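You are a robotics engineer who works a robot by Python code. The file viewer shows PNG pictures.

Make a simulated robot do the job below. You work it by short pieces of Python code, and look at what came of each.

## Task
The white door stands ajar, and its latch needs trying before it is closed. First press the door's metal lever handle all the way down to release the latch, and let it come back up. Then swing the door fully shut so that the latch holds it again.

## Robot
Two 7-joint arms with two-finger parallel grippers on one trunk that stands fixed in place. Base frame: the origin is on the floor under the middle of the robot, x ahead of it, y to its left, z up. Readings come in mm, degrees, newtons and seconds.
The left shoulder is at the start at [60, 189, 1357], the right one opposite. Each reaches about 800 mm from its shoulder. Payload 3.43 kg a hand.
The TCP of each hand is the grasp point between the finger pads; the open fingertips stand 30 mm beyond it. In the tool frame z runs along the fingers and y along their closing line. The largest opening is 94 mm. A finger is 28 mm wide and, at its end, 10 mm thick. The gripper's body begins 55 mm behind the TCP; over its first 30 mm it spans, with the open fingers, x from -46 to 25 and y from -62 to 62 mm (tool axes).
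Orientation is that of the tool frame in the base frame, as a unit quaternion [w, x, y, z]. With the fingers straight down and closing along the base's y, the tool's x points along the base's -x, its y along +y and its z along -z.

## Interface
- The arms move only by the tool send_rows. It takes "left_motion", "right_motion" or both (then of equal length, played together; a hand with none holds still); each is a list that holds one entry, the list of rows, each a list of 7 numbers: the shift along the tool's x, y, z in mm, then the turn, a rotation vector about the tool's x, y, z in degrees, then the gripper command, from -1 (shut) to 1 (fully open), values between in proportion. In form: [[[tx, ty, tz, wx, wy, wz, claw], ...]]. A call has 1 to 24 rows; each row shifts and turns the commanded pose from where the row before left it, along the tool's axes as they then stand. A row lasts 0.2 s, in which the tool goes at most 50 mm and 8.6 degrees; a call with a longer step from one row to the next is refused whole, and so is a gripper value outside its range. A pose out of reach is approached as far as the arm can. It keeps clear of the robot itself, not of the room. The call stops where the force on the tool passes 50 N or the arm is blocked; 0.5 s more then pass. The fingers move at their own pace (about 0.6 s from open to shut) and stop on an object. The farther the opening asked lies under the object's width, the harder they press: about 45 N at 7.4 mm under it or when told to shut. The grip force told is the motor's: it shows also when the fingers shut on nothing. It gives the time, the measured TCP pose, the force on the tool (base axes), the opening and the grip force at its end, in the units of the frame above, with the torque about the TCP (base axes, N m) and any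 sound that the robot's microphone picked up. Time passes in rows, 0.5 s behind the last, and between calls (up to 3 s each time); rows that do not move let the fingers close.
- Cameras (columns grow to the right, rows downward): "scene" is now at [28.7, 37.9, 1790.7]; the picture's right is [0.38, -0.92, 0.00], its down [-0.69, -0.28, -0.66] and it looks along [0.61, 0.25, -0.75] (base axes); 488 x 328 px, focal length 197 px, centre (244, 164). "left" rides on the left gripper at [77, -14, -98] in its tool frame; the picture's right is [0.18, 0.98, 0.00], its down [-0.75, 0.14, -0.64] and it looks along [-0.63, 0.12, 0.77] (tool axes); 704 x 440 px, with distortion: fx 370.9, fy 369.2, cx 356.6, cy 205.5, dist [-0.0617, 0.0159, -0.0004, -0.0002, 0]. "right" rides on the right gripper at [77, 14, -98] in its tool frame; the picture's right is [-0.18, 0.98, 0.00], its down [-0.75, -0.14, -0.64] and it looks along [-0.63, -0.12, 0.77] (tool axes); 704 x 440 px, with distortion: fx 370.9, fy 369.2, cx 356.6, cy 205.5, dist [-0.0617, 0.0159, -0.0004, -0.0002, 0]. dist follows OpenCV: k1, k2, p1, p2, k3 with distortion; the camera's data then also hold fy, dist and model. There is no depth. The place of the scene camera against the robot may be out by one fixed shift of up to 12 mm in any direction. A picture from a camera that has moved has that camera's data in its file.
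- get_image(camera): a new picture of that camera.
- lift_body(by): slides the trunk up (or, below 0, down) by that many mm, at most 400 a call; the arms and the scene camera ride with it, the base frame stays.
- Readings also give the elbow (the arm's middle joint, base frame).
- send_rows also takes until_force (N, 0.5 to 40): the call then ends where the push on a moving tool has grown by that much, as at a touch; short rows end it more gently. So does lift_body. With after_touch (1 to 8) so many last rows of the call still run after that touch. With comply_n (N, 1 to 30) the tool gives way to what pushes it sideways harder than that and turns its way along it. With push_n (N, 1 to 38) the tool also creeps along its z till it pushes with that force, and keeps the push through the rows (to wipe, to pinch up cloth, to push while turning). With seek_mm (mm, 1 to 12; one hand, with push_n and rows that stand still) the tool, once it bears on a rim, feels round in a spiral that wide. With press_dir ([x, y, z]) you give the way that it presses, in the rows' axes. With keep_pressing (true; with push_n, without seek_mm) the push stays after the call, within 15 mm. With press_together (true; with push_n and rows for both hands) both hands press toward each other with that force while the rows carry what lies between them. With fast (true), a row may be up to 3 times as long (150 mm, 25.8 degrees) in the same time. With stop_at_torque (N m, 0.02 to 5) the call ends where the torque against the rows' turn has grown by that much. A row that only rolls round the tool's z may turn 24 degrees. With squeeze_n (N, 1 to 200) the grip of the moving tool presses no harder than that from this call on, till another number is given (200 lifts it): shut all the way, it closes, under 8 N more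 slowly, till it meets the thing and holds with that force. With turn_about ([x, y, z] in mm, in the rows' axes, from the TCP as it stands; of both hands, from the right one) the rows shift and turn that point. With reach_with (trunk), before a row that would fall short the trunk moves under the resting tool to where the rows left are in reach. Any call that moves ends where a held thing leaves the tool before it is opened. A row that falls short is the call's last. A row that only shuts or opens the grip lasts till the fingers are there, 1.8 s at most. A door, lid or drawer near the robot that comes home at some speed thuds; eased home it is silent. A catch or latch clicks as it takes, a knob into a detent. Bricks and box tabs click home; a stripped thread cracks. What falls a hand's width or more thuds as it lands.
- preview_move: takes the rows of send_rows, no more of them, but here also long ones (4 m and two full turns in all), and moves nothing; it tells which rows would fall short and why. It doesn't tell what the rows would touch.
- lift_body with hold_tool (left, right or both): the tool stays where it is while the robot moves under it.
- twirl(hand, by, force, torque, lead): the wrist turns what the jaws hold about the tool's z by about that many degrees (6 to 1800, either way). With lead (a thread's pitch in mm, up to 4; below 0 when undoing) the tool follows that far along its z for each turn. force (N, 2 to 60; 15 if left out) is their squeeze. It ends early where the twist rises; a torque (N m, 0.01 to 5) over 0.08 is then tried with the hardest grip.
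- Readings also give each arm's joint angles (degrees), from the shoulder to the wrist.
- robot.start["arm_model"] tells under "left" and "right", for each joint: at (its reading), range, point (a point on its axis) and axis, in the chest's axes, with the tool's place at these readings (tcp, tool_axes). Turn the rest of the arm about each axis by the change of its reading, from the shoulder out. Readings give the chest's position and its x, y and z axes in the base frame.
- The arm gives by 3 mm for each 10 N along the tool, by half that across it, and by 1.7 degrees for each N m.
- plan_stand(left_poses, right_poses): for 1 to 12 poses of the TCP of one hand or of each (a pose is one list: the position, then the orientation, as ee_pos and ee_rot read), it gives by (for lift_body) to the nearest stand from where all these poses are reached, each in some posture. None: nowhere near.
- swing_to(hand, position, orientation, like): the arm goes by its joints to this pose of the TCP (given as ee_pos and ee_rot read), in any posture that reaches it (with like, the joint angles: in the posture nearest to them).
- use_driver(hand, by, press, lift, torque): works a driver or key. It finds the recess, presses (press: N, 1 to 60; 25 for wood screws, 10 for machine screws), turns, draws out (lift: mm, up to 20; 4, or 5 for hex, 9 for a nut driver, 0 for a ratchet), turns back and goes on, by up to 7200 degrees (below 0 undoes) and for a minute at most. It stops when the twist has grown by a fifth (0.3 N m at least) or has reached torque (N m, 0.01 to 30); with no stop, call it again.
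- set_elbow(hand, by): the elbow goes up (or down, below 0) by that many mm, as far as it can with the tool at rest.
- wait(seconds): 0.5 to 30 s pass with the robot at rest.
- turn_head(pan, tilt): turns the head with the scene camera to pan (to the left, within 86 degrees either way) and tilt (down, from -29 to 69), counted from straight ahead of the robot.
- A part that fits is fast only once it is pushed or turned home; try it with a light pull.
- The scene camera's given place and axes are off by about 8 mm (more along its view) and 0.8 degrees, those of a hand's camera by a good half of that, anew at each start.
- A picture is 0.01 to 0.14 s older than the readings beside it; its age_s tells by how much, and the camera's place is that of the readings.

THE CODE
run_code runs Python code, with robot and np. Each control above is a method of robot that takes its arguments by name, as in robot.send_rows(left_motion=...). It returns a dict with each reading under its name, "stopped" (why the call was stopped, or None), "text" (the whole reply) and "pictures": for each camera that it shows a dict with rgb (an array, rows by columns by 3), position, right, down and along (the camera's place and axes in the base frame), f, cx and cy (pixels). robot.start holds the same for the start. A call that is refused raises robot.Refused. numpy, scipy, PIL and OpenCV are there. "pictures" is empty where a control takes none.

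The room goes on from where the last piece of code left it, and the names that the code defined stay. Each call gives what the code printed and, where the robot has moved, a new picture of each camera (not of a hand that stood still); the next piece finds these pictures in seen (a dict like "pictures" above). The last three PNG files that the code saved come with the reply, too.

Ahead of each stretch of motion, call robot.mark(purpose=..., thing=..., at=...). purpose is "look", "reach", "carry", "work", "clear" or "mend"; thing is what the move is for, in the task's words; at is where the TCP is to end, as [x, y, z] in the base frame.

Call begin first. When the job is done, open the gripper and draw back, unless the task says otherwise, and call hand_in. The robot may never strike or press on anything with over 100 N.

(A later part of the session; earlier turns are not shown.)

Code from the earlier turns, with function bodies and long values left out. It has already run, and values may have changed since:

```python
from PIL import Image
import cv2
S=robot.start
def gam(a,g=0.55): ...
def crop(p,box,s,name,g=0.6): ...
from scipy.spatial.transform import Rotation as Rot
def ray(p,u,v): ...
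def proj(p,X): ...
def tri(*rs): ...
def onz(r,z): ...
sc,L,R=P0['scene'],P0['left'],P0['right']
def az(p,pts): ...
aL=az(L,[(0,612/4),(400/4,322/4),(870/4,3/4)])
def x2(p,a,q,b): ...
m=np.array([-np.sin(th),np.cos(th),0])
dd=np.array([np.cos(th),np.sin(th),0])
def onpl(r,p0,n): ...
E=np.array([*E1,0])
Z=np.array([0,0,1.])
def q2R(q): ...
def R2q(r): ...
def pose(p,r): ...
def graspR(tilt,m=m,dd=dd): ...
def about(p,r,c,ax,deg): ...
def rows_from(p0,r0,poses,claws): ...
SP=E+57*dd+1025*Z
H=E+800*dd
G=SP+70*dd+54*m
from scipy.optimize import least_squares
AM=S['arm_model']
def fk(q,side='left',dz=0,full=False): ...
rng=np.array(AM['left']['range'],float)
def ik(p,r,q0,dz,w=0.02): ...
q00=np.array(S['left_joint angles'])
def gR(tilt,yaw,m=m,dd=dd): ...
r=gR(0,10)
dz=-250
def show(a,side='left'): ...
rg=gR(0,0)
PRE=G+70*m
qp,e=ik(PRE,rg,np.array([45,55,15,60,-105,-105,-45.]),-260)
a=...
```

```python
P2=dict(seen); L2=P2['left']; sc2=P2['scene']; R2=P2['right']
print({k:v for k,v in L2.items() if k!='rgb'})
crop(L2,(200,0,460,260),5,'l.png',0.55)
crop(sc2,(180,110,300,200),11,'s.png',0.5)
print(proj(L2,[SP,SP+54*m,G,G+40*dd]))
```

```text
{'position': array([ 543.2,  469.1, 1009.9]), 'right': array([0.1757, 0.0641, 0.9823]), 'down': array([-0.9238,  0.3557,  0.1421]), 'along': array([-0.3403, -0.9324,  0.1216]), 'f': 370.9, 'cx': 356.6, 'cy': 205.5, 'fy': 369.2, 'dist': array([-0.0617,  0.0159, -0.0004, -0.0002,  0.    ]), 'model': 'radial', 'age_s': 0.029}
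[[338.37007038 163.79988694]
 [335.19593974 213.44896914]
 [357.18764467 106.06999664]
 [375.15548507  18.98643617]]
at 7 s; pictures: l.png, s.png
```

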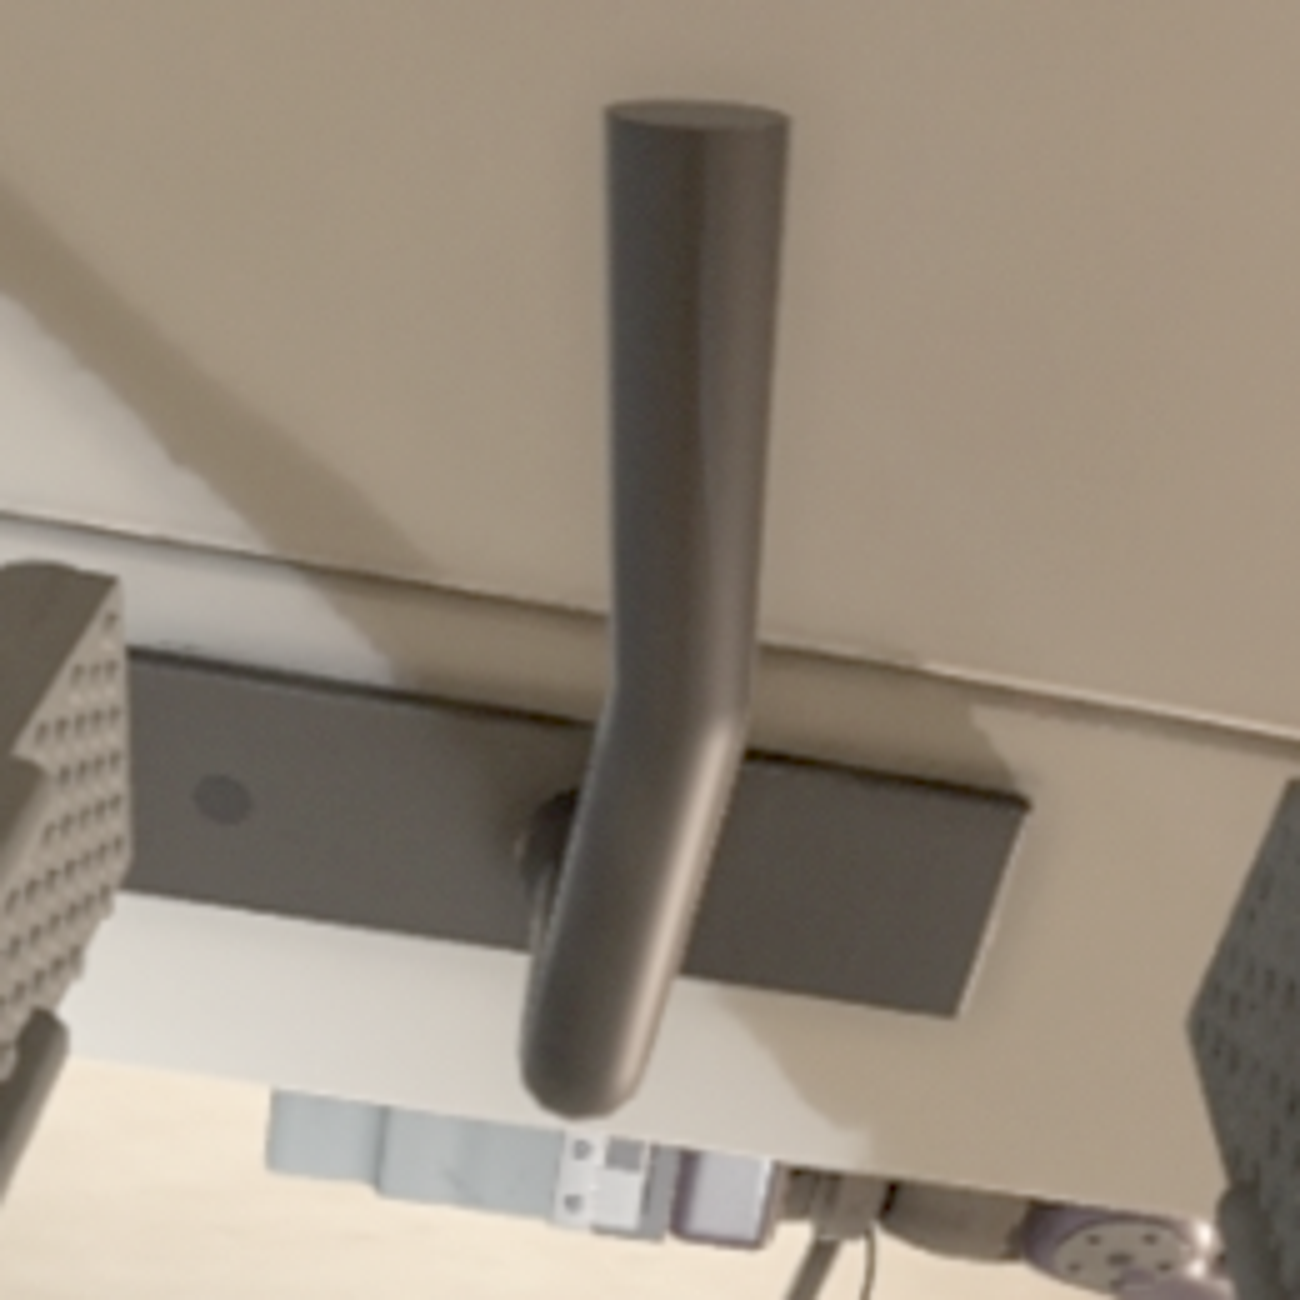

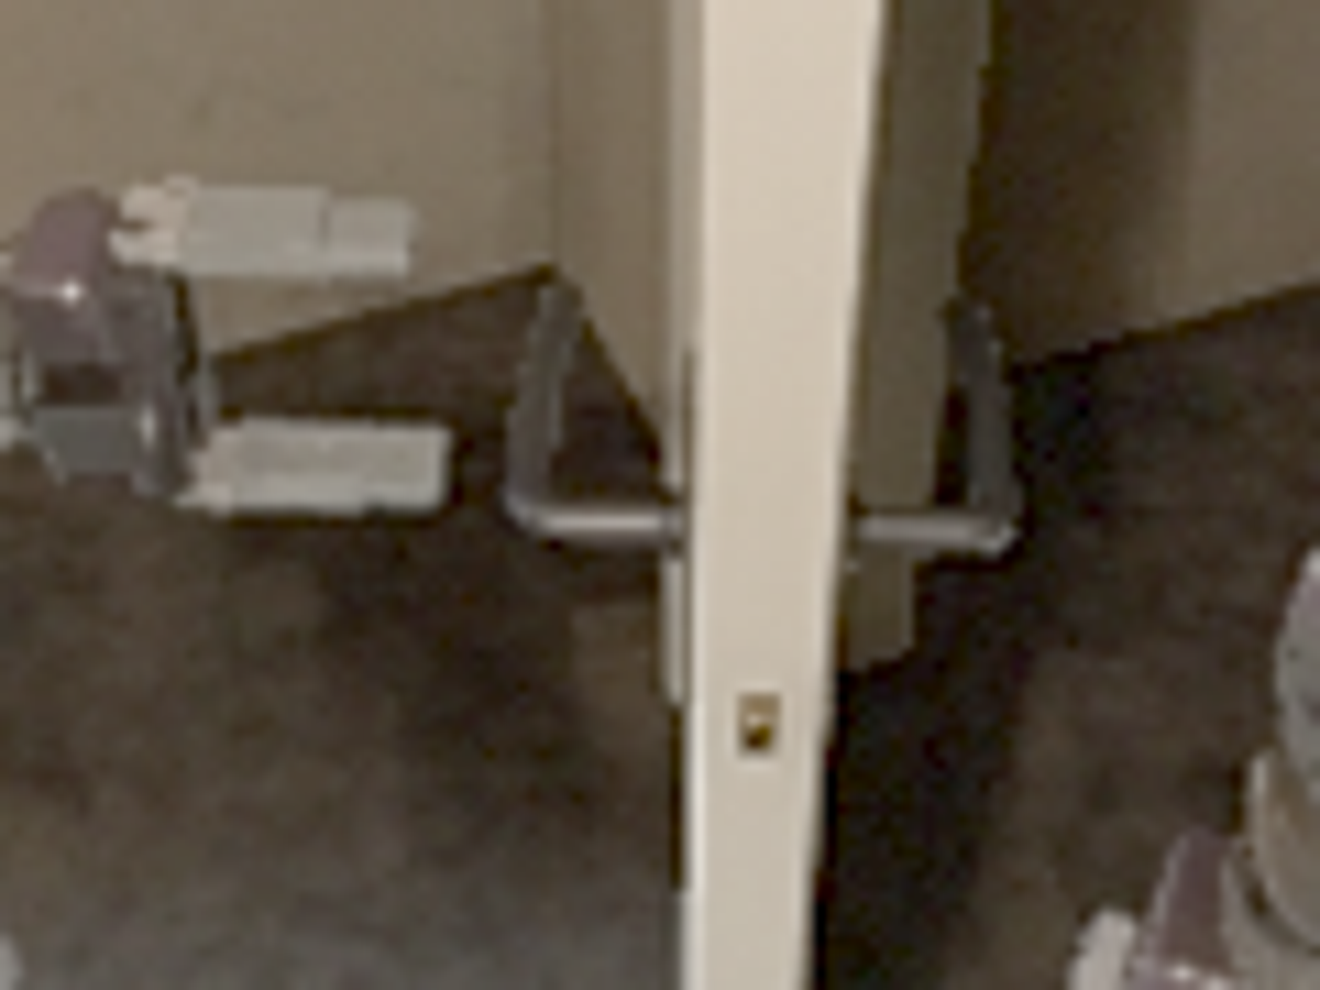

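```python
def l2(u,v): return ray(L2,200+u/5,v/5)
def l0(u,v): return ray(L,u/4,v/4)
def s2(u,v): return ray(sc2,180+u/11,110+v/11)
def loc(X): X=np.array(X); return np.round([(X-E)@dd,(X-E)@m,X[2]],1)
for nm,a_,b_ in [('TL',(50,888),(958,1017)),('TR',(205,1035),(1031,803)),('key',(447,636),(222,798))]:
    X,e=tri(l0(*a_),l2(*b_)); print(nm,X,e,loc(X))
aE=az(L2,[(200+90/5,1058/5),(200+700/5,1148/5),(200+1200/5,1212/5),(690,277),(20,183)]); print(aE, loc([*x2(L,aL[0],L2,aE[1]),0]))
# scene camera bias from the fingertips
pl=np.array(a['left_ee_pos']); rl=q2R(a['left_ee_rot'])
for y in (57,47,-47,-57):
    X=pl+rl.apply([0,y,30]); print('tip',y,X.round(0),((proj(sc2,X)[0]-[180,110])*11).round(0),proj(L2,X).round(1))
for nm,a_,b_ in [('root',(532,515),(580,1062)),('kink',(540,405),(682,712)),('tip',(562,295),(698,114))]:
    X,e=tri(s2(*a_),l2(*b_)); print(nm,X,e,loc(X))
    for off in (45,50,55,60): print('     ',off,loc(onpl(l2(*b_),E+off*m,m)))
X,e=tri(l0(765,1080),l2(698,114)); print('tip L0/L2',loc(X),e)
X,e=tri(ray(R,250+1245/3,305/3),l2(580,1062)); print('root R/L2',loc(X),e)
for nm,a_,b_ in [('tip',(606,110),(790,120)),('kink',(614,680),(752,695)),('root',(521,1050),(642,1075))]:
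    print(nm,'angular width',np.arccos(l2(*a_)[1]@l2(*b_)[1]))
for off in (20,30,40):
    print('neck',off,[loc(onpl(l0(u,v),E+off*m,m)) for u,v in [(400,760),(460,752)]])
```

```text
TL [ 457.6  206.6 1075.4] [6.8, 6.8] [  35.2    1.7 1075.4]
TR [ 494.3  219.9 1075.5] [6.1, 6.1] [  74.2    2.2 1075.5]
key [477.  216.8 965. ] [5.9, 5.9] [ 56.8   5.  965. ]
[-113.94 -114.13 -114.03 -114.38 -113.82] [-1.8  5.1  0. ]
tip 57 [ 514.  323. 1081.] [460. 231.] [[488.5 170.4]]
tip 47 [ 514.  323. 1071.] [462. 255.] [[466.2 166.6]]
tip -47 [514. 323. 977.] [484. 458.] [[235.3 129.5]]
tip -57 [514. 323. 967.] [486. 478.] [[209.1 125.5]]
root [ 465.4  278.1 1012.9] [0.7, 0.7] [  66.    66.7 1012.9]
      45 [  47.8   45.  1013.8]
      50 [  52.2   50.  1013.7]
      55 [  56.6   55.  1013.6]
      60 [  61.    60.  1013.5]
kink [ 509.6  296.1 1017.2] [0.4, 0.4] [ 113.7   69.2 1017.2]
      45 [ 100.1   45.  1018.7]
      50 [ 103.    50.  1018.4]
      55 [ 105.9   55.  1018.2]
      60 [ 108.8   60.  1017.9]
tip [ 562.1  313.3 1013.6] [4.2, 4.2] [ 168.9   68.1 1013.6]
      45 [ 160.6   45.  1010.7]
      50 [ 161.8   50.  1010.6]
      55 [ 163.    55.  1010.6]
      60 [ 164.2   60.  1010.6]
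tip L0/L2 [ 166.1   52.7 1015.1] [5.7, 5.7]
root R/L2 [  60.1   54.4 1014.3] [3.1, 3.1]
tip angular width 0.08981844100351033
kink angular width 0.07348196021302893
root angular width 0.06599356398481934
neck 20 [array([  60.2,   20. , 1021. ]), array([  69.6,   20. , 1005.9])]
neck 30 [array([  53.9,   30. , 1031. ]), array([  63. ,   30. , 1016.5])]
neck 40 [array([  47.7,   40. , 1041. ]), array([  56.4,   40. , 1027.1])]
at 7 s; pictures: none, as the robot has not moved
```

```python
crop(L,(170,90,260,200),10,'f1.png',0.8)
crop(L,(420,140,510,250),10,'f2.png',0.8)
crop(L,(90,270,570,380),3,'f3.png',0.7)
```

```text
at 7 s; pictures: f1.png, f2.png, f3.png
```

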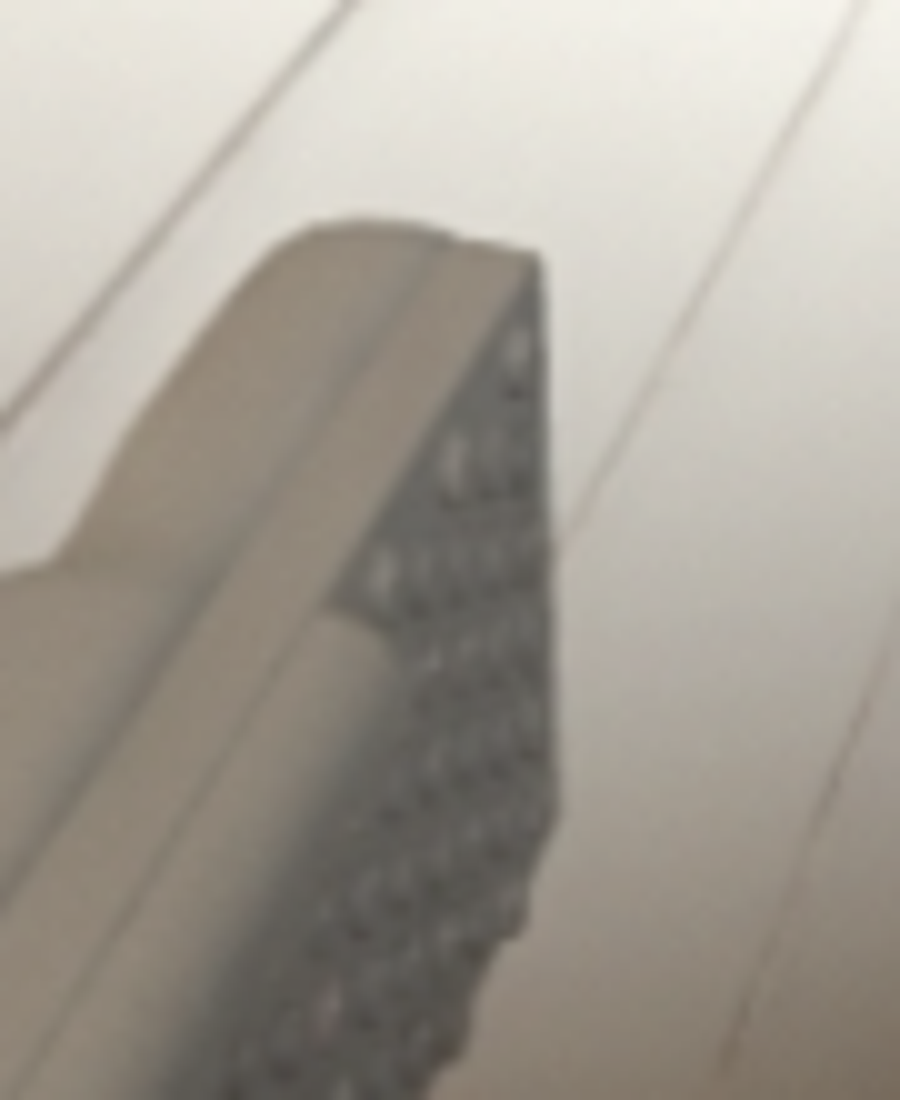

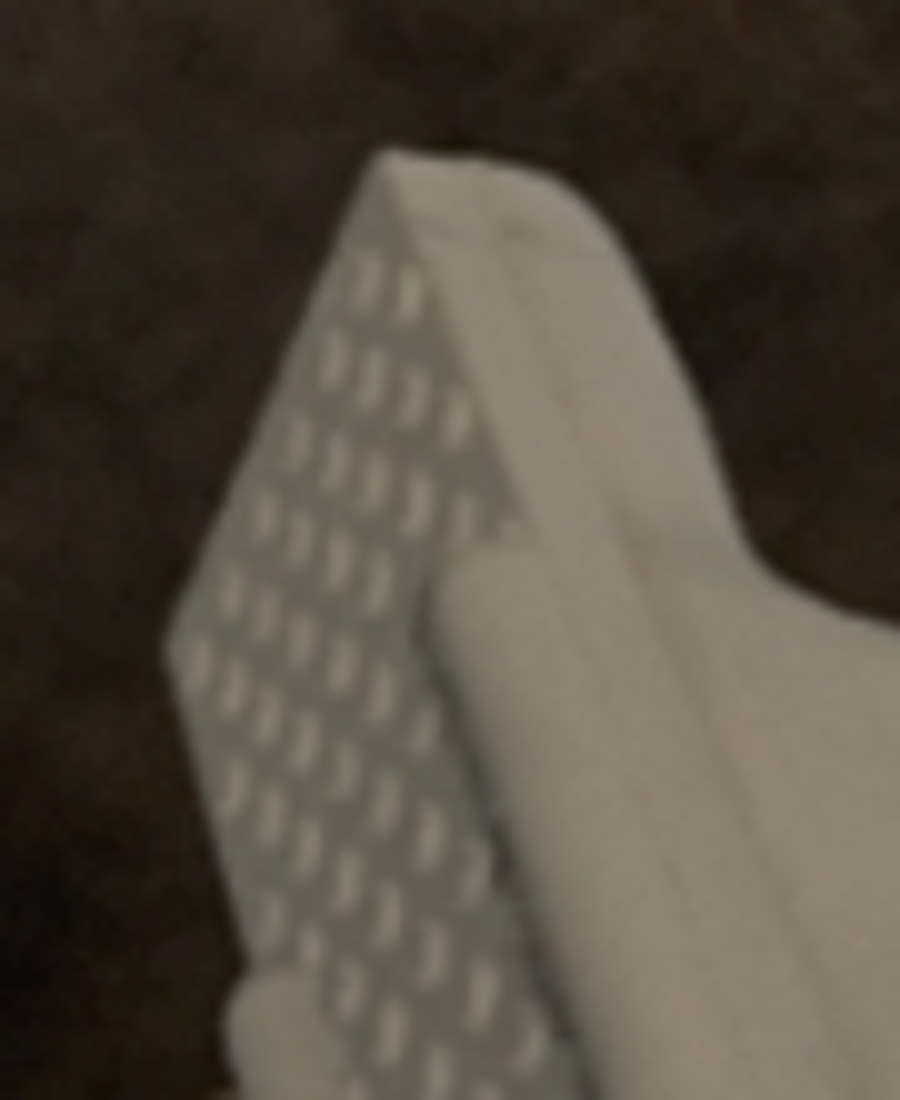

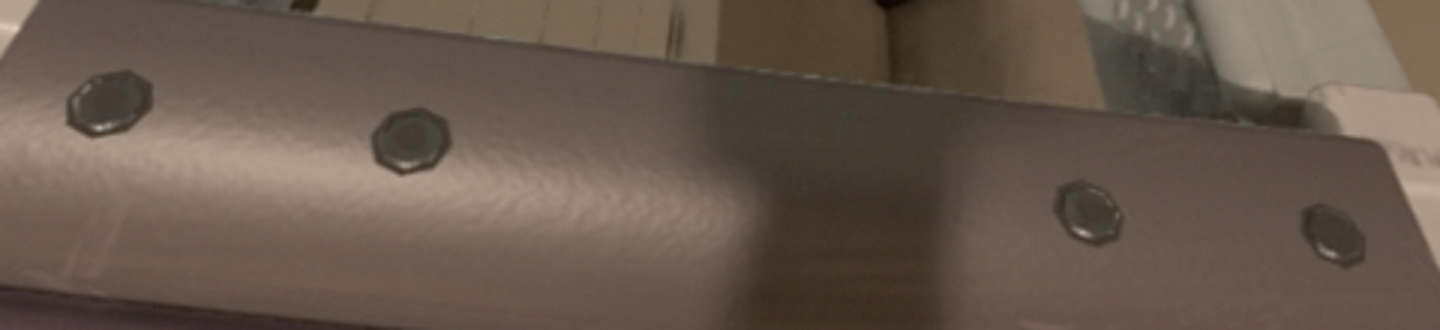

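```python
def corr(p,c):
    M=np.stack([p['right'],p['down'],p['along']],1)
    M2=M@Rot.from_rotvec(np.radians(c[3:6])).as_matrix()
    q=dict(p); q['position']=np.array(p['position'])+M@c[:3]; q['right'],q['down'],q['along']=M2.T; return q
def tooluv(c,X): return proj(corr(L2,c),pl+rl.apply(X))
o=0.5
def res(x):
    c=x[:6]; r=list(c[:3]/3.5)+list(c[3:]/0.4)
    w,zt,sx,sz,y1,y2=x[6:12]
    r+=[(w-14)/1.5,(zt-30)/1.0]
    obs=np.array([[224.0,115.2],[226.0,171.5],[458.0,154.8],[436.3,204.5],[126.5,304.5],[227.2,317.2],[453,340.8],[534.3,348.3]])-o
    X=[[w,-47,zt],[-w,-47,zt],[w,47,zt],[-w,47,zt],[sx,-y1,sz],[sx,-y2,sz],[sx,y2,sz],[sx,y1,sz]]
    r+=list(((tooluv(c,np.array(X))-obs)/0.8).ravel())
    A,B=corr(L,c),corr(L2,c)
    for i,(a_,b_) in enumerate([((50,888),(958,1017)),((205,1035),(1031,803)),((447,636),(222,798))]):
        X=x[12+3*i:15+3*i]
        r+=list((proj(A,X)[0]-(np.array(a_)/4-o))/1.5)+list((proj(B,X)[0]-(np.array(b_)/5+[200,0]-o))/1.5)
    for cam,pts in [(B,[(20,183),(690,277)]),(B,[(5,70),(700,194)]),(A,[(0,612/4),(870/4,3/4)])]:
        d=[ray(cam,*p)[1] for p in pts]; an=[np.degrees(np.arctan2(k[1],k[0])) for k in d]; r.append((an[0]-an[1])/0.3)
    return np.array(r)
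x0=np.r_[np.zeros(6),14,30,25,-60,40,20,457,206,1075,494,220,1075,477,217,965]
s=least_squares(res,x0,diff_step=1e-4); CL=s.x[:6]; print(s.x.round(2)); print(s.fun.round(1))
Lc,L2c=corr(L,CL),corr(L2,CL)
def l2(u,v): return ray(L2c,200+u/5-o,v/5-o)
def l0(u,v): return ray(Lc,u/4-o,v/4-o)
for i in range(3): print(loc(s.x[12+3*i:15+3*i]))
e1=x2(Lc,az(Lc,[(0,612/4)])[0],L2c,az(L2c,[(200+700/5,1148/5)])[0]); print('edge',e1,loc([*e1,0]))
for nm,b_ in [('root',(580,1062)),('kink',(682,712)),('tip',(698,114))]:
    for off in (45,55,65): print(nm,off,loc(onpl(l2(*b_),E+off*m,m)), np.linalg.norm(onpl(l2(*b_),E+off*m,m)-L2c['position']).round(1))
print('collar',[loc(onpl(l0(312,768),E+off*m,m)) for off in (6,9,12)])
print('tip',loc(tri(l0(765,1080),l2(698,114))[0]))
print('door bottom',[loc(onz(l0(*p),8)) for p in [(1115,0),(1200,340),(1292,700)]], 'hinge foot',onz(l0(1298,720),0),loc(onz(l0(1298,720),0)))
print('wall',onz(l0(1340,885),0),onz(l0(1545,1090),0),'latch jamb foot',onz(l0(705,45),0))
```

```text
[ 5.92000e+00 -4.45000e+00 -6.94000e+00  1.30000e-01  2.90000e-01
 -3.50000e-01  1.34500e+01  2.96800e+01  2.58100e+01 -6.37600e+01
  3.77200e+01  2.07000e+01  4.60180e+02  2.05880e+02  1.07700e+03
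  4.98150e+02  2.20200e+02  1.07654e+03  4.78710e+02  2.15490e+02
  9.64110e+02]
[ 1.7 -1.3 -2.   0.3  0.7 -0.9 -0.4 -0.3  0.1 -0.4 -0.1  0.3 -0.1  0.1
  0.5 -0.4  0.2 -0.1 -0.1 -0.4 -0.2  0.3  0.2  0.2  0.  -0.2  0.2 -0.1
 -0.   0.4 -0.3  0.2 -0.2  0.4 -0.3  0.2 -0.4  0.7 -0.4]
[3.740e+01 2.000e-01 1.077e+03]
[  77.9    1.3 1076.5]
[ 58.    3.2 964.1]
edge [424.39859026 190.26736262] [-1.6 -2.8  0. ]
root 45 [  55.5   45.  1019. ] 237.2
root 55 [  64.2   55.  1018.7] 224.0
root 65 [  72.9   65.  1018.4] 210.7
kink 45 [ 108.3   45.  1023.6] 206.7
kink 55 [ 114.   55. 1023.] 195.1
kink 65 [ 119.8   65.  1022.5] 183.6
tip 45 [ 169.4   45.  1015. ] 183.8
tip 55 [ 171.8   55.  1015. ] 173.5
tip 65 [ 174.1   65.  1014.9] 163.3
collar [array([  54.2,    6. , 1021.5]), array([  52.5,    9. , 1024.3]), array([  50.7,   12. , 1027.1])]
tip [ 171.3   54.5 1014.5]
door bottom [array([90.3, -1.8,  8. ]), array([363.5,  -0.4,   8. ]), array([751.2,   3. ,   8. ])] hinge foot [1163.2  453.1    0. ] [782.6   2.5   0. ]
wall [1385.7  532.4    0. ] [1692.5  850.8    0. ] latch jamb foot [601.5 -96.7   0. ]
at 7 s; pictures: none, as the robot has not moved
```

```python
th=np.radians(19.5)
SP=E+57.8*dd-3*m+1019.4*Z      # spindle on the door face
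m=np.array([-np.sin(th),np.cos(th),0]); dd=np.array([np.cos(th),np.sin(th),0])
G=SP+83*dd+52*m
rG=Rot.from_rotvec(np.radians(7.5)*m)*gR(0,0,m,dd)
def interp(p0,r0,p1,r1,ss):
    rv=(r0.inv()*r1).as_rotvec()
    return [(p0+(p1-p0)*s,r0*Rot.from_rotvec(rv*s)) for s in ss]
def cur(a): return np.array(a['left_ee_pos']),q2R(a['left_ee_rot'])
ps=interp(PRE,rg,G,rG,[0.15,0.4,0.65,0.87,1,1,1,1])
rows=rows_from(PRE,rg,ps,[0.75,0.45,0.15,-0.1,-0.3,-1,-1,-1])
print(G,robot.preview_move(left_motion=[rows])['text'])
robot.mark(purpose='reach',thing='lever handle',at=G.round(0).tolist())
a=robot.send_rows(left_motion=[rows]); show(a)
```

```text
[ 541.42592741  286.28582785 1019.4       ] every row is in reach
t 9.5 stopped None
   ee_pos [541.1, 287.3, 1020.7]
   ee_rot [0.703, 0.688, 0.167, 0.071]
   force [1.3, 0.4, 2.7]
   wrist_torque [-0.04, 0.12, 0.02]
   gripper_width 20.3
   grip_force 45.1
   joint angles [35.1, 55.9, 17.7, 63.6, -101.7, -100.5, -40.5]
  >> left joints allow a turn about the tool's z of: [140.0, -210.0]
at 10 s; pictures: scene, left
```

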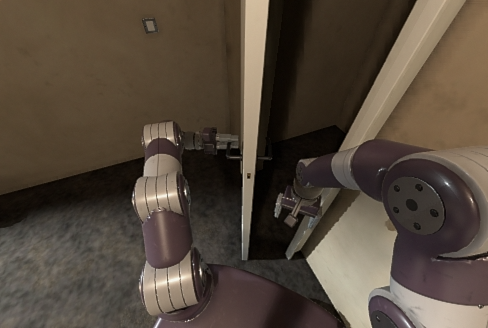

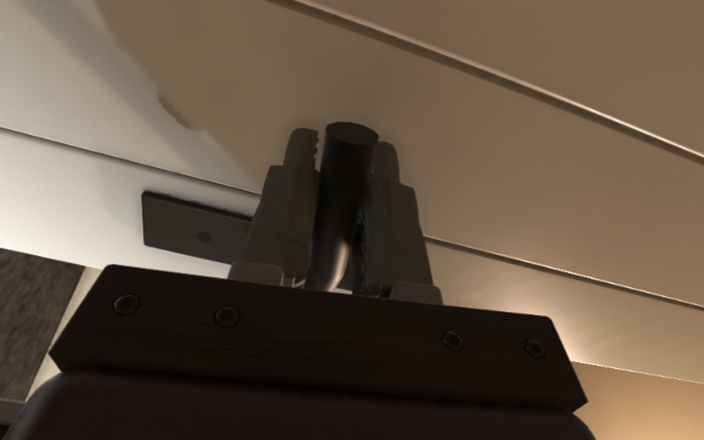

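```python
P3=dict(seen); aG=a
pG,rGm=cur(a)
def lever_state(a):
    p,r=cur(a); v=p-SP; v0=pG-SP
    ang=np.degrees(np.arctan2(-v@Z,v@dd)-np.arctan2(-v0@Z,v0@dd))
    rot=np.degrees((r*rGm.inv()).as_rotvec())@m
    F=np.array(a['left_force']);T=np.array(a['left_wrist_torque'])
    print('arc %.1f roll %.1f radius %.1f off %.1f torque about spindle %.2f'%(ang,rot,np.hypot(v@Z,v@dd),v@m,(np.cross(v/1000,F)+T)@m),'F tool',r.inv().apply(F).round(1))
piv=rGm.inv().apply(SP+52*m-pG); ax=rG.inv().apply(m); print(piv,ax)
def turn_rows(steps): return [[0,0,0,*map(float,ax*s),-1] for s in steps]
robot.mark(purpose='work',thing='lever handle',at=about(G,rG,SP,m,42)[0].round(0).tolist())
a=robot.send_rows(left_motion=[turn_rows([2,3,3,3,3,3,3,3,2,2])],turn_about=piv.tolist(),until_force=28); show(a); lever_state(a)
```

```text
[-82.06837623 -12.66376362   1.1967056 ] [-3.58655168e-17 -3.24054683e-17 -1.00000000e+00]
t 11.9 stopped None
   ee_pos [533.8, 283.2, 983.2]
   ee_rot [0.7, 0.631, 0.321, -0.093]
   force [-3.3, -0.1, 5.2]
   wrist_torque [0.08, 0.1, 0.03]
   gripper_width 20.2
   grip_force 45.3
   joint angles [35.3, 60.7, 16.7, 64.1, -102.8, -99.8, -18.1]
  >> left joints allow a turn about the tool's z of: [160.0, -190.0]
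arc 26.7 roll 26.7 radius 83.1 off 51.6 torque about spindle -0.21 F tool [-5.5  2.5 -1. ]
at 12 s; pictures: scene, left
```

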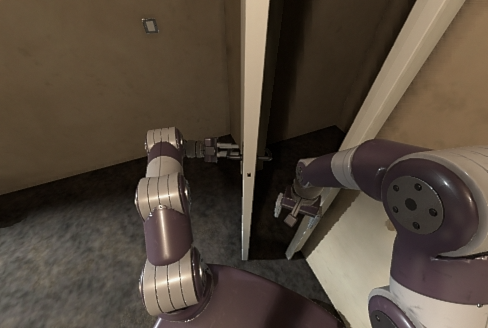

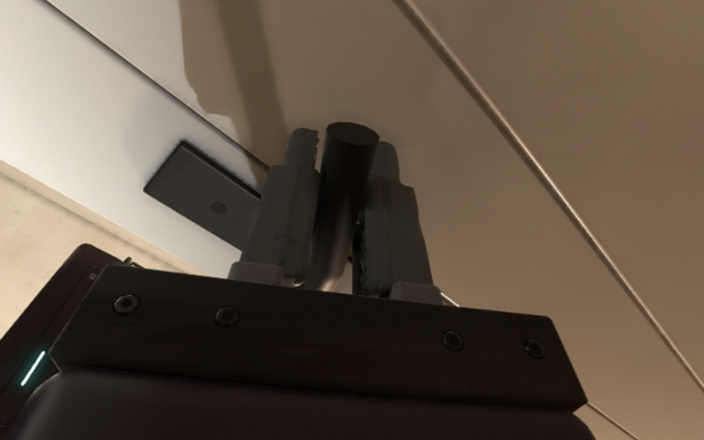

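```python
a=robot.send_rows(left_motion=[turn_rows([1.5]*22)],turn_about=piv.tolist(),until_force=11); show(a); lever_state(a)
```

```text
t 14.9 stopped stopped in row 13 (left hand): the force on the tool changed by as much as was asked; the commanded pose now lies on the row's line, as far along as the tool got
   ee_pos [523.3, 280.6, 967.6]
   ee_rot [0.684, 0.587, 0.394, -0.178]
   force [1.8, -0.4, 3.0]
   wrist_torque [0.09, -0.15, -0.04]
   gripper_width 20.3
   grip_force 45.1
   joint angles [35.7, 61.4, 17.3, 66.3, -103.5, -99.4, -7.8]
  >> left joints allow a turn about the tool's z of: [170.0, -180.0]
  >> stopped in row 13 (left hand): the force on the tool changed by as much as was asked; the commanded pose now lies on the row's line, as far along as the tool got
arc 39.9 roll 40.6 radius 82.3 off 52.7 torque about spindle -0.44 F tool [-1.2  3.2  1. ]
at 15 s; pictures: scene, left
```

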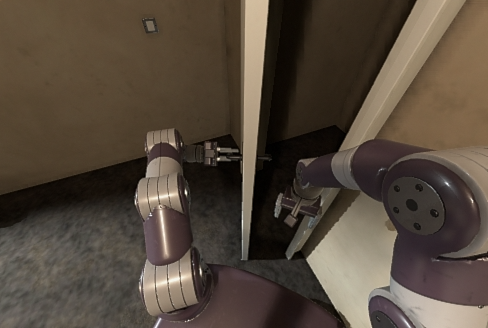

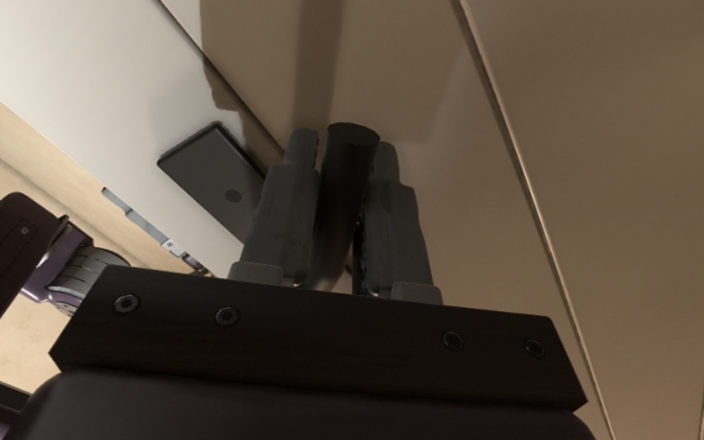

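```python
P4=dict(seen)
a=robot.send_rows(left_motion=[turn_rows([1,1,1,0,0])],turn_about=piv.tolist()); show(a); lever_state(a)
p=robot.get_image(camera='scene')['pictures']['scene']
ims=[Image.fromarray(gam(x['rgb'],0.7)).crop((215,135,280,195)).resize((650,600),Image.BICUBIC) for x in (P3['scene'],p)]
w=Image.new('RGB',(1300,600)); w.paste(ims[0],(0,0)); w.paste(ims[1],(650,0)); w.save('cmp.png')
```

```text
t 16.0 stopped None
   ee_pos [523.2, 280.1, 967.3]
   ee_rot [0.684, 0.584, 0.397, -0.181]
   force [7.7, 1.4, 8.6]
   wrist_torque [0.28, -1.12, -0.07]
   gripper_width 20.3
   grip_force 45.0
   joint angles [35.8, 61.3, 17.4, 66.6, -103.4, -99.3, -7.3]
  >> left joints allow a turn about the tool's z of: [170.0, -180.0]
arc 40.2 roll 41.2 radius 82.3 off 52.3 torque about spindle -2.10 F tool [-1.4 11.5  1.3]
at 16 s; pictures: scene, cmp.png
```

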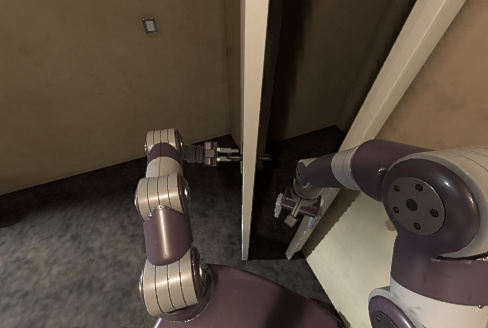

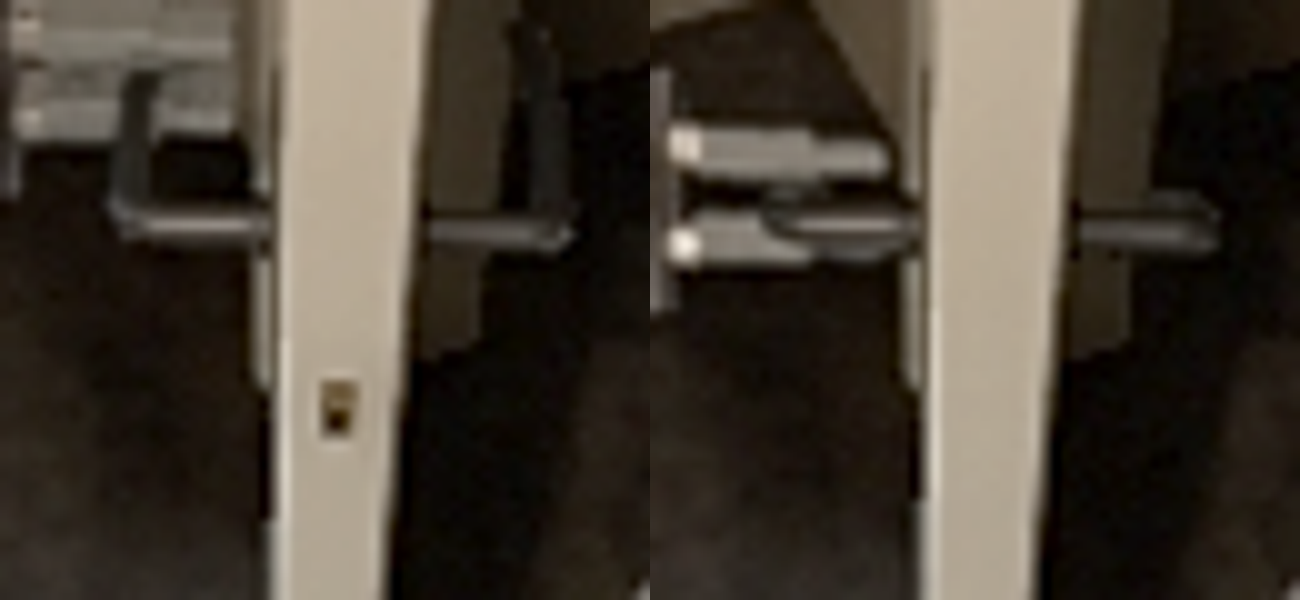

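```python
angs=43.3-np.cumsum([3,5,6,6,6,6,5,3.5,2,0.8,0,0])
ps=[about(pG,rGm,SP,m,x) for x in angs]
rows=rows_from(*about(pG,rGm,SP,m,43.3),ps,-1)
robot.mark(purpose='work',thing='lever handle',at=G.round(0).tolist())
a=robot.send_rows(left_motion=[rows]); show(a); lever_state(a)
p=robot.get_image(camera='scene')['pictures']['scene']
ims=[Image.fromarray(gam(x['rgb'],0.7)).crop((215,135,280,195)).resize((650,600),Image.BICUBIC) for x in (P3['scene'],p)]
w=Image.new('RGB',(1300,600)); w.paste(ims[0],(0,0)); w.paste(ims[1],(650,0)); w.save('cmp.png')
crop(L,(290,160,370,300),9,'h.png',0.6)
crop(R2,(270,10,370,120),9,'j.png',0.6)
```

```text
t 18.5 stopped None
   ee_pos [541.9, 286.6, 1021.3]
   ee_rot [0.704, 0.686, 0.17, 0.07]
   force [2.3, 1.2, 0.0]
   wrist_torque [0.06, -0.09, 0.0]
   gripper_width 20.2
   grip_force 44.7
   joint angles [35.2, 55.4, 18.7, 63.0, -101.6, -100.5, -40.1]
  >> left joints allow a turn about the tool's z of: [140.0, -210.0]
  >> heard: thud
arc -0.4 roll 0.4 radius 83.6 off 52.1 torque about spindle -0.10 F tool [ 2.5  0.4 -0.4]
at 19 s; pictures: scene, left, cmp.png, h.png, j.png
```

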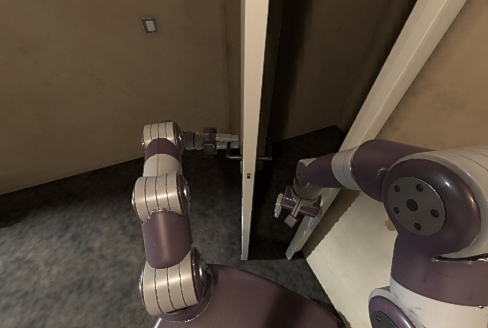

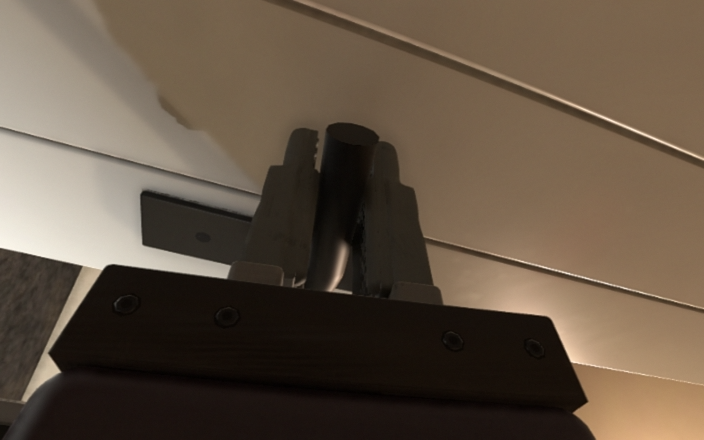

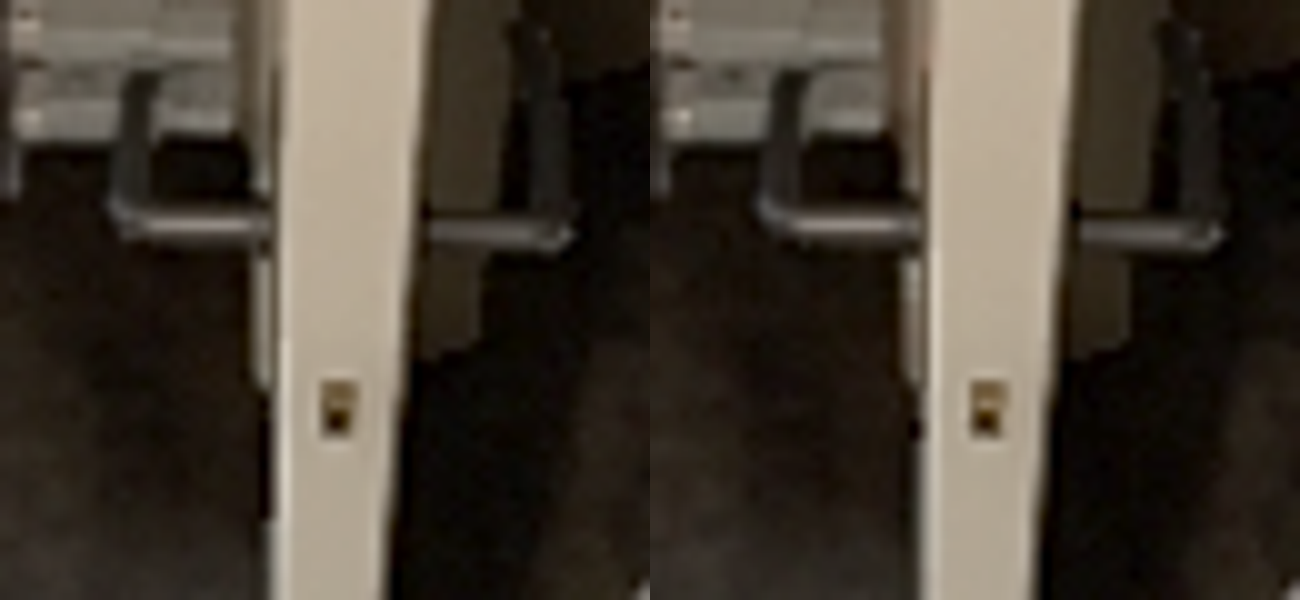

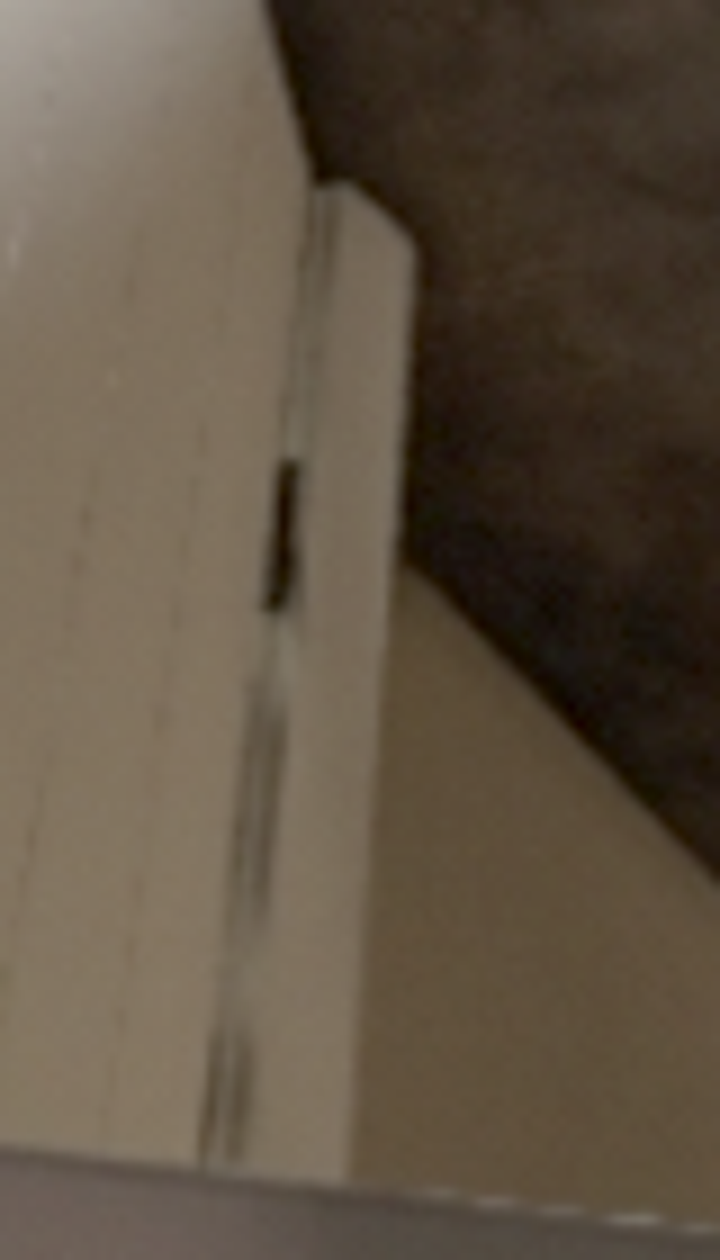

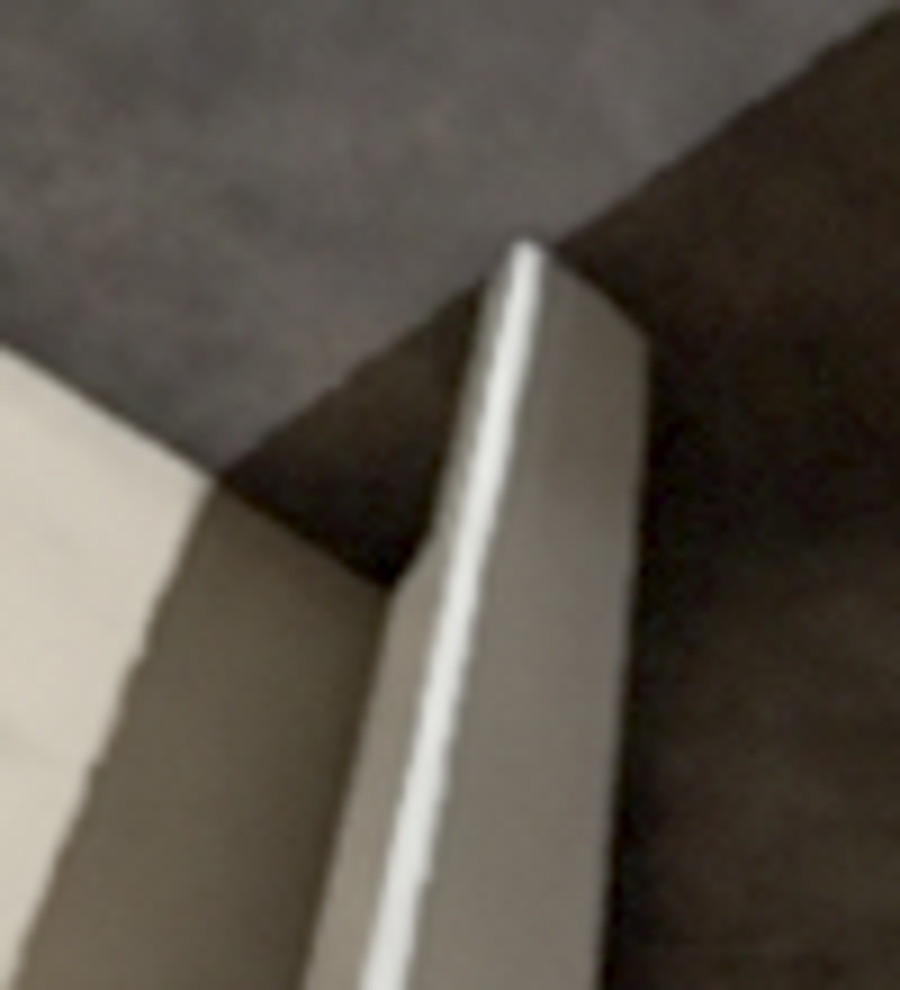

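```python
H=np.array([1164.,455.,0])
def door_state(a):
    p,r=cur(a); v=(p-H)[:2]; v0=(pG-H)[:2]
    ang=np.degrees(np.arctan2(v0[0]*v[1]-v0[1]*v[0],v0@v))
    F=np.array(a['left_force']); er=v/np.linalg.norm(v); et=np.array([-er[1],er[0]])
    print('door %.2f dR %.1f  F radial %.1f tangential %.1f z %.1f'%(ang,np.linalg.norm(v)-np.linalg.norm(v0),F[:2]@er,F[:2]@et,F[2])); return ang
def door_rows(steps):
    return rows_from(pG,rGm,[about(pG,rGm,H,Z,x) for x in np.cumsum(steps)],-1)
print(robot.preview_move(left_motion=[door_rows([1.4]*20)])['text'])
steps=[0.3,0.6,0.9,1.2]+[1.4]*11+[1.1,0.8,0.5,0.2]; print(sum(steps))
robot.mark(purpose='work',thing='white door',at=about(pG,rGm,H,Z,26.3)[0].round(0).tolist())
a=robot.send_rows(left_motion=[door_rows(steps)]); show(a); door_state(a)
```

```text
every row is in reach
21.0
t 22.6 stopped None
   ee_pos [644.4, 76.6, 1021.1]
   ee_rot [0.68, 0.642, 0.294, 0.199]
   force [6.4, 5.8, 0.5]
   wrist_torque [0.03, -0.09, 0.27]
   gripper_width 20.2
   grip_force 44.9
   joint angles [5.2, 44.1, 27.1, 75.4, -59.0, -71.4, -53.7]
  >> left joints allow a turn about the tool's z of: [120.0, -220.0]
door 21.00 dR -2.3  F radial -8.6 tangential -0.9 z 0.5
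at 23 s; pictures: scene, left
```

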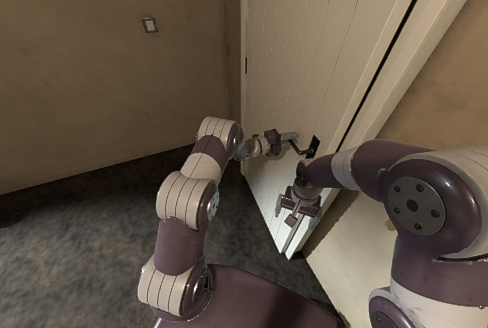

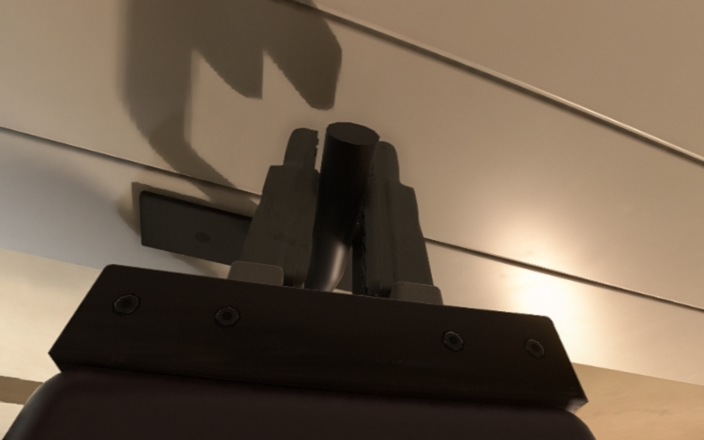

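```python
steps=[0.3]+[0.4]*8+[0.25]*15
rows=door_rows(steps)
inw=rGm.inv().apply(np.r_[(H-pG)[:2]/np.linalg.norm((H-pG)[:2]),0])
for i,(r_,s_) in enumerate(zip(rows,steps)):
    d=0.14*s_+(0.6 if i<4 else 0)
    r_[:3]=(np.array(r_[:3])+inw*d).tolist()
a=robot.send_rows(left_motion=[rows],until_force=22); show(a); door_state(a)
pr=robot.get_image(camera='right')['pictures']['right']
```

```text
t 25.2 stopped stopped in row 10 (left hand): the force on the tool changed by as much as was asked; the commanded pose now lies on the row's line, as far along as the tool got
   ee_pos [661.3, 56.1, 1019.7]
   ee_rot [0.673, 0.635, 0.315, 0.211]
   force [-5.4, 8.6, -0.1]
   wrist_torque [0.0, 0.14, -0.02]
   gripper_width 20.2
   grip_force 45.5
   joint angles [1.6, 45.8, 26.2, 72.9, -53.5, -67.0, -53.7]
  >> left joints allow a turn about the tool's z of: [120.0, -230.0]
  >> stopped in row 10 (left hand): the force on the tool changed by as much as was asked; the commanded pose now lies on the row's line, as far along as the tool got
door 23.36 dR -3.3  F radial -1.1 tangential -10.1 z -0.1
at 25 s; pictures: scene, left
```

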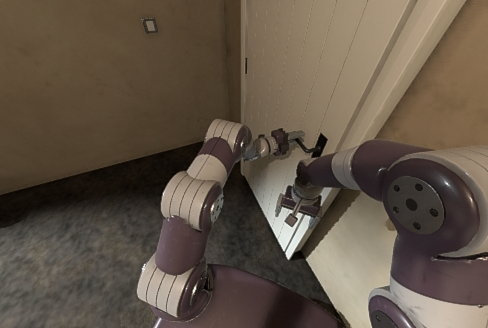

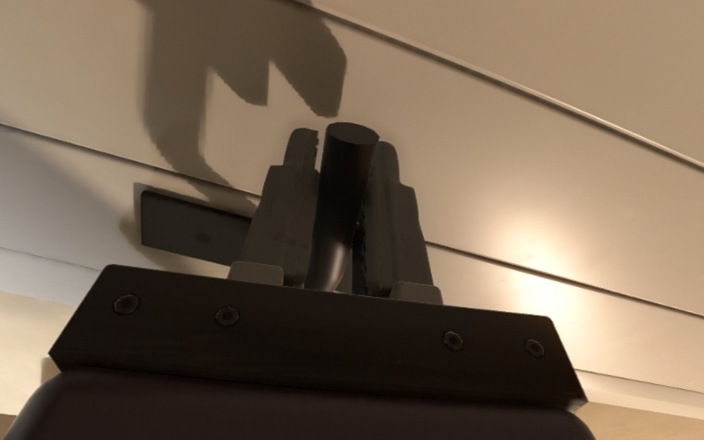

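```python
P5=dict(seen)
crop(pr,(0,0,704,440),2,'r.png',0.9)
crop(pr,(270,0,430,120),8,'j.png',1.0)
crop(seen['scene'],(220,0,488,280),4,'s.png',0.8)
```

```text
at 25 s; pictures: r.png, j.png, s.png
```

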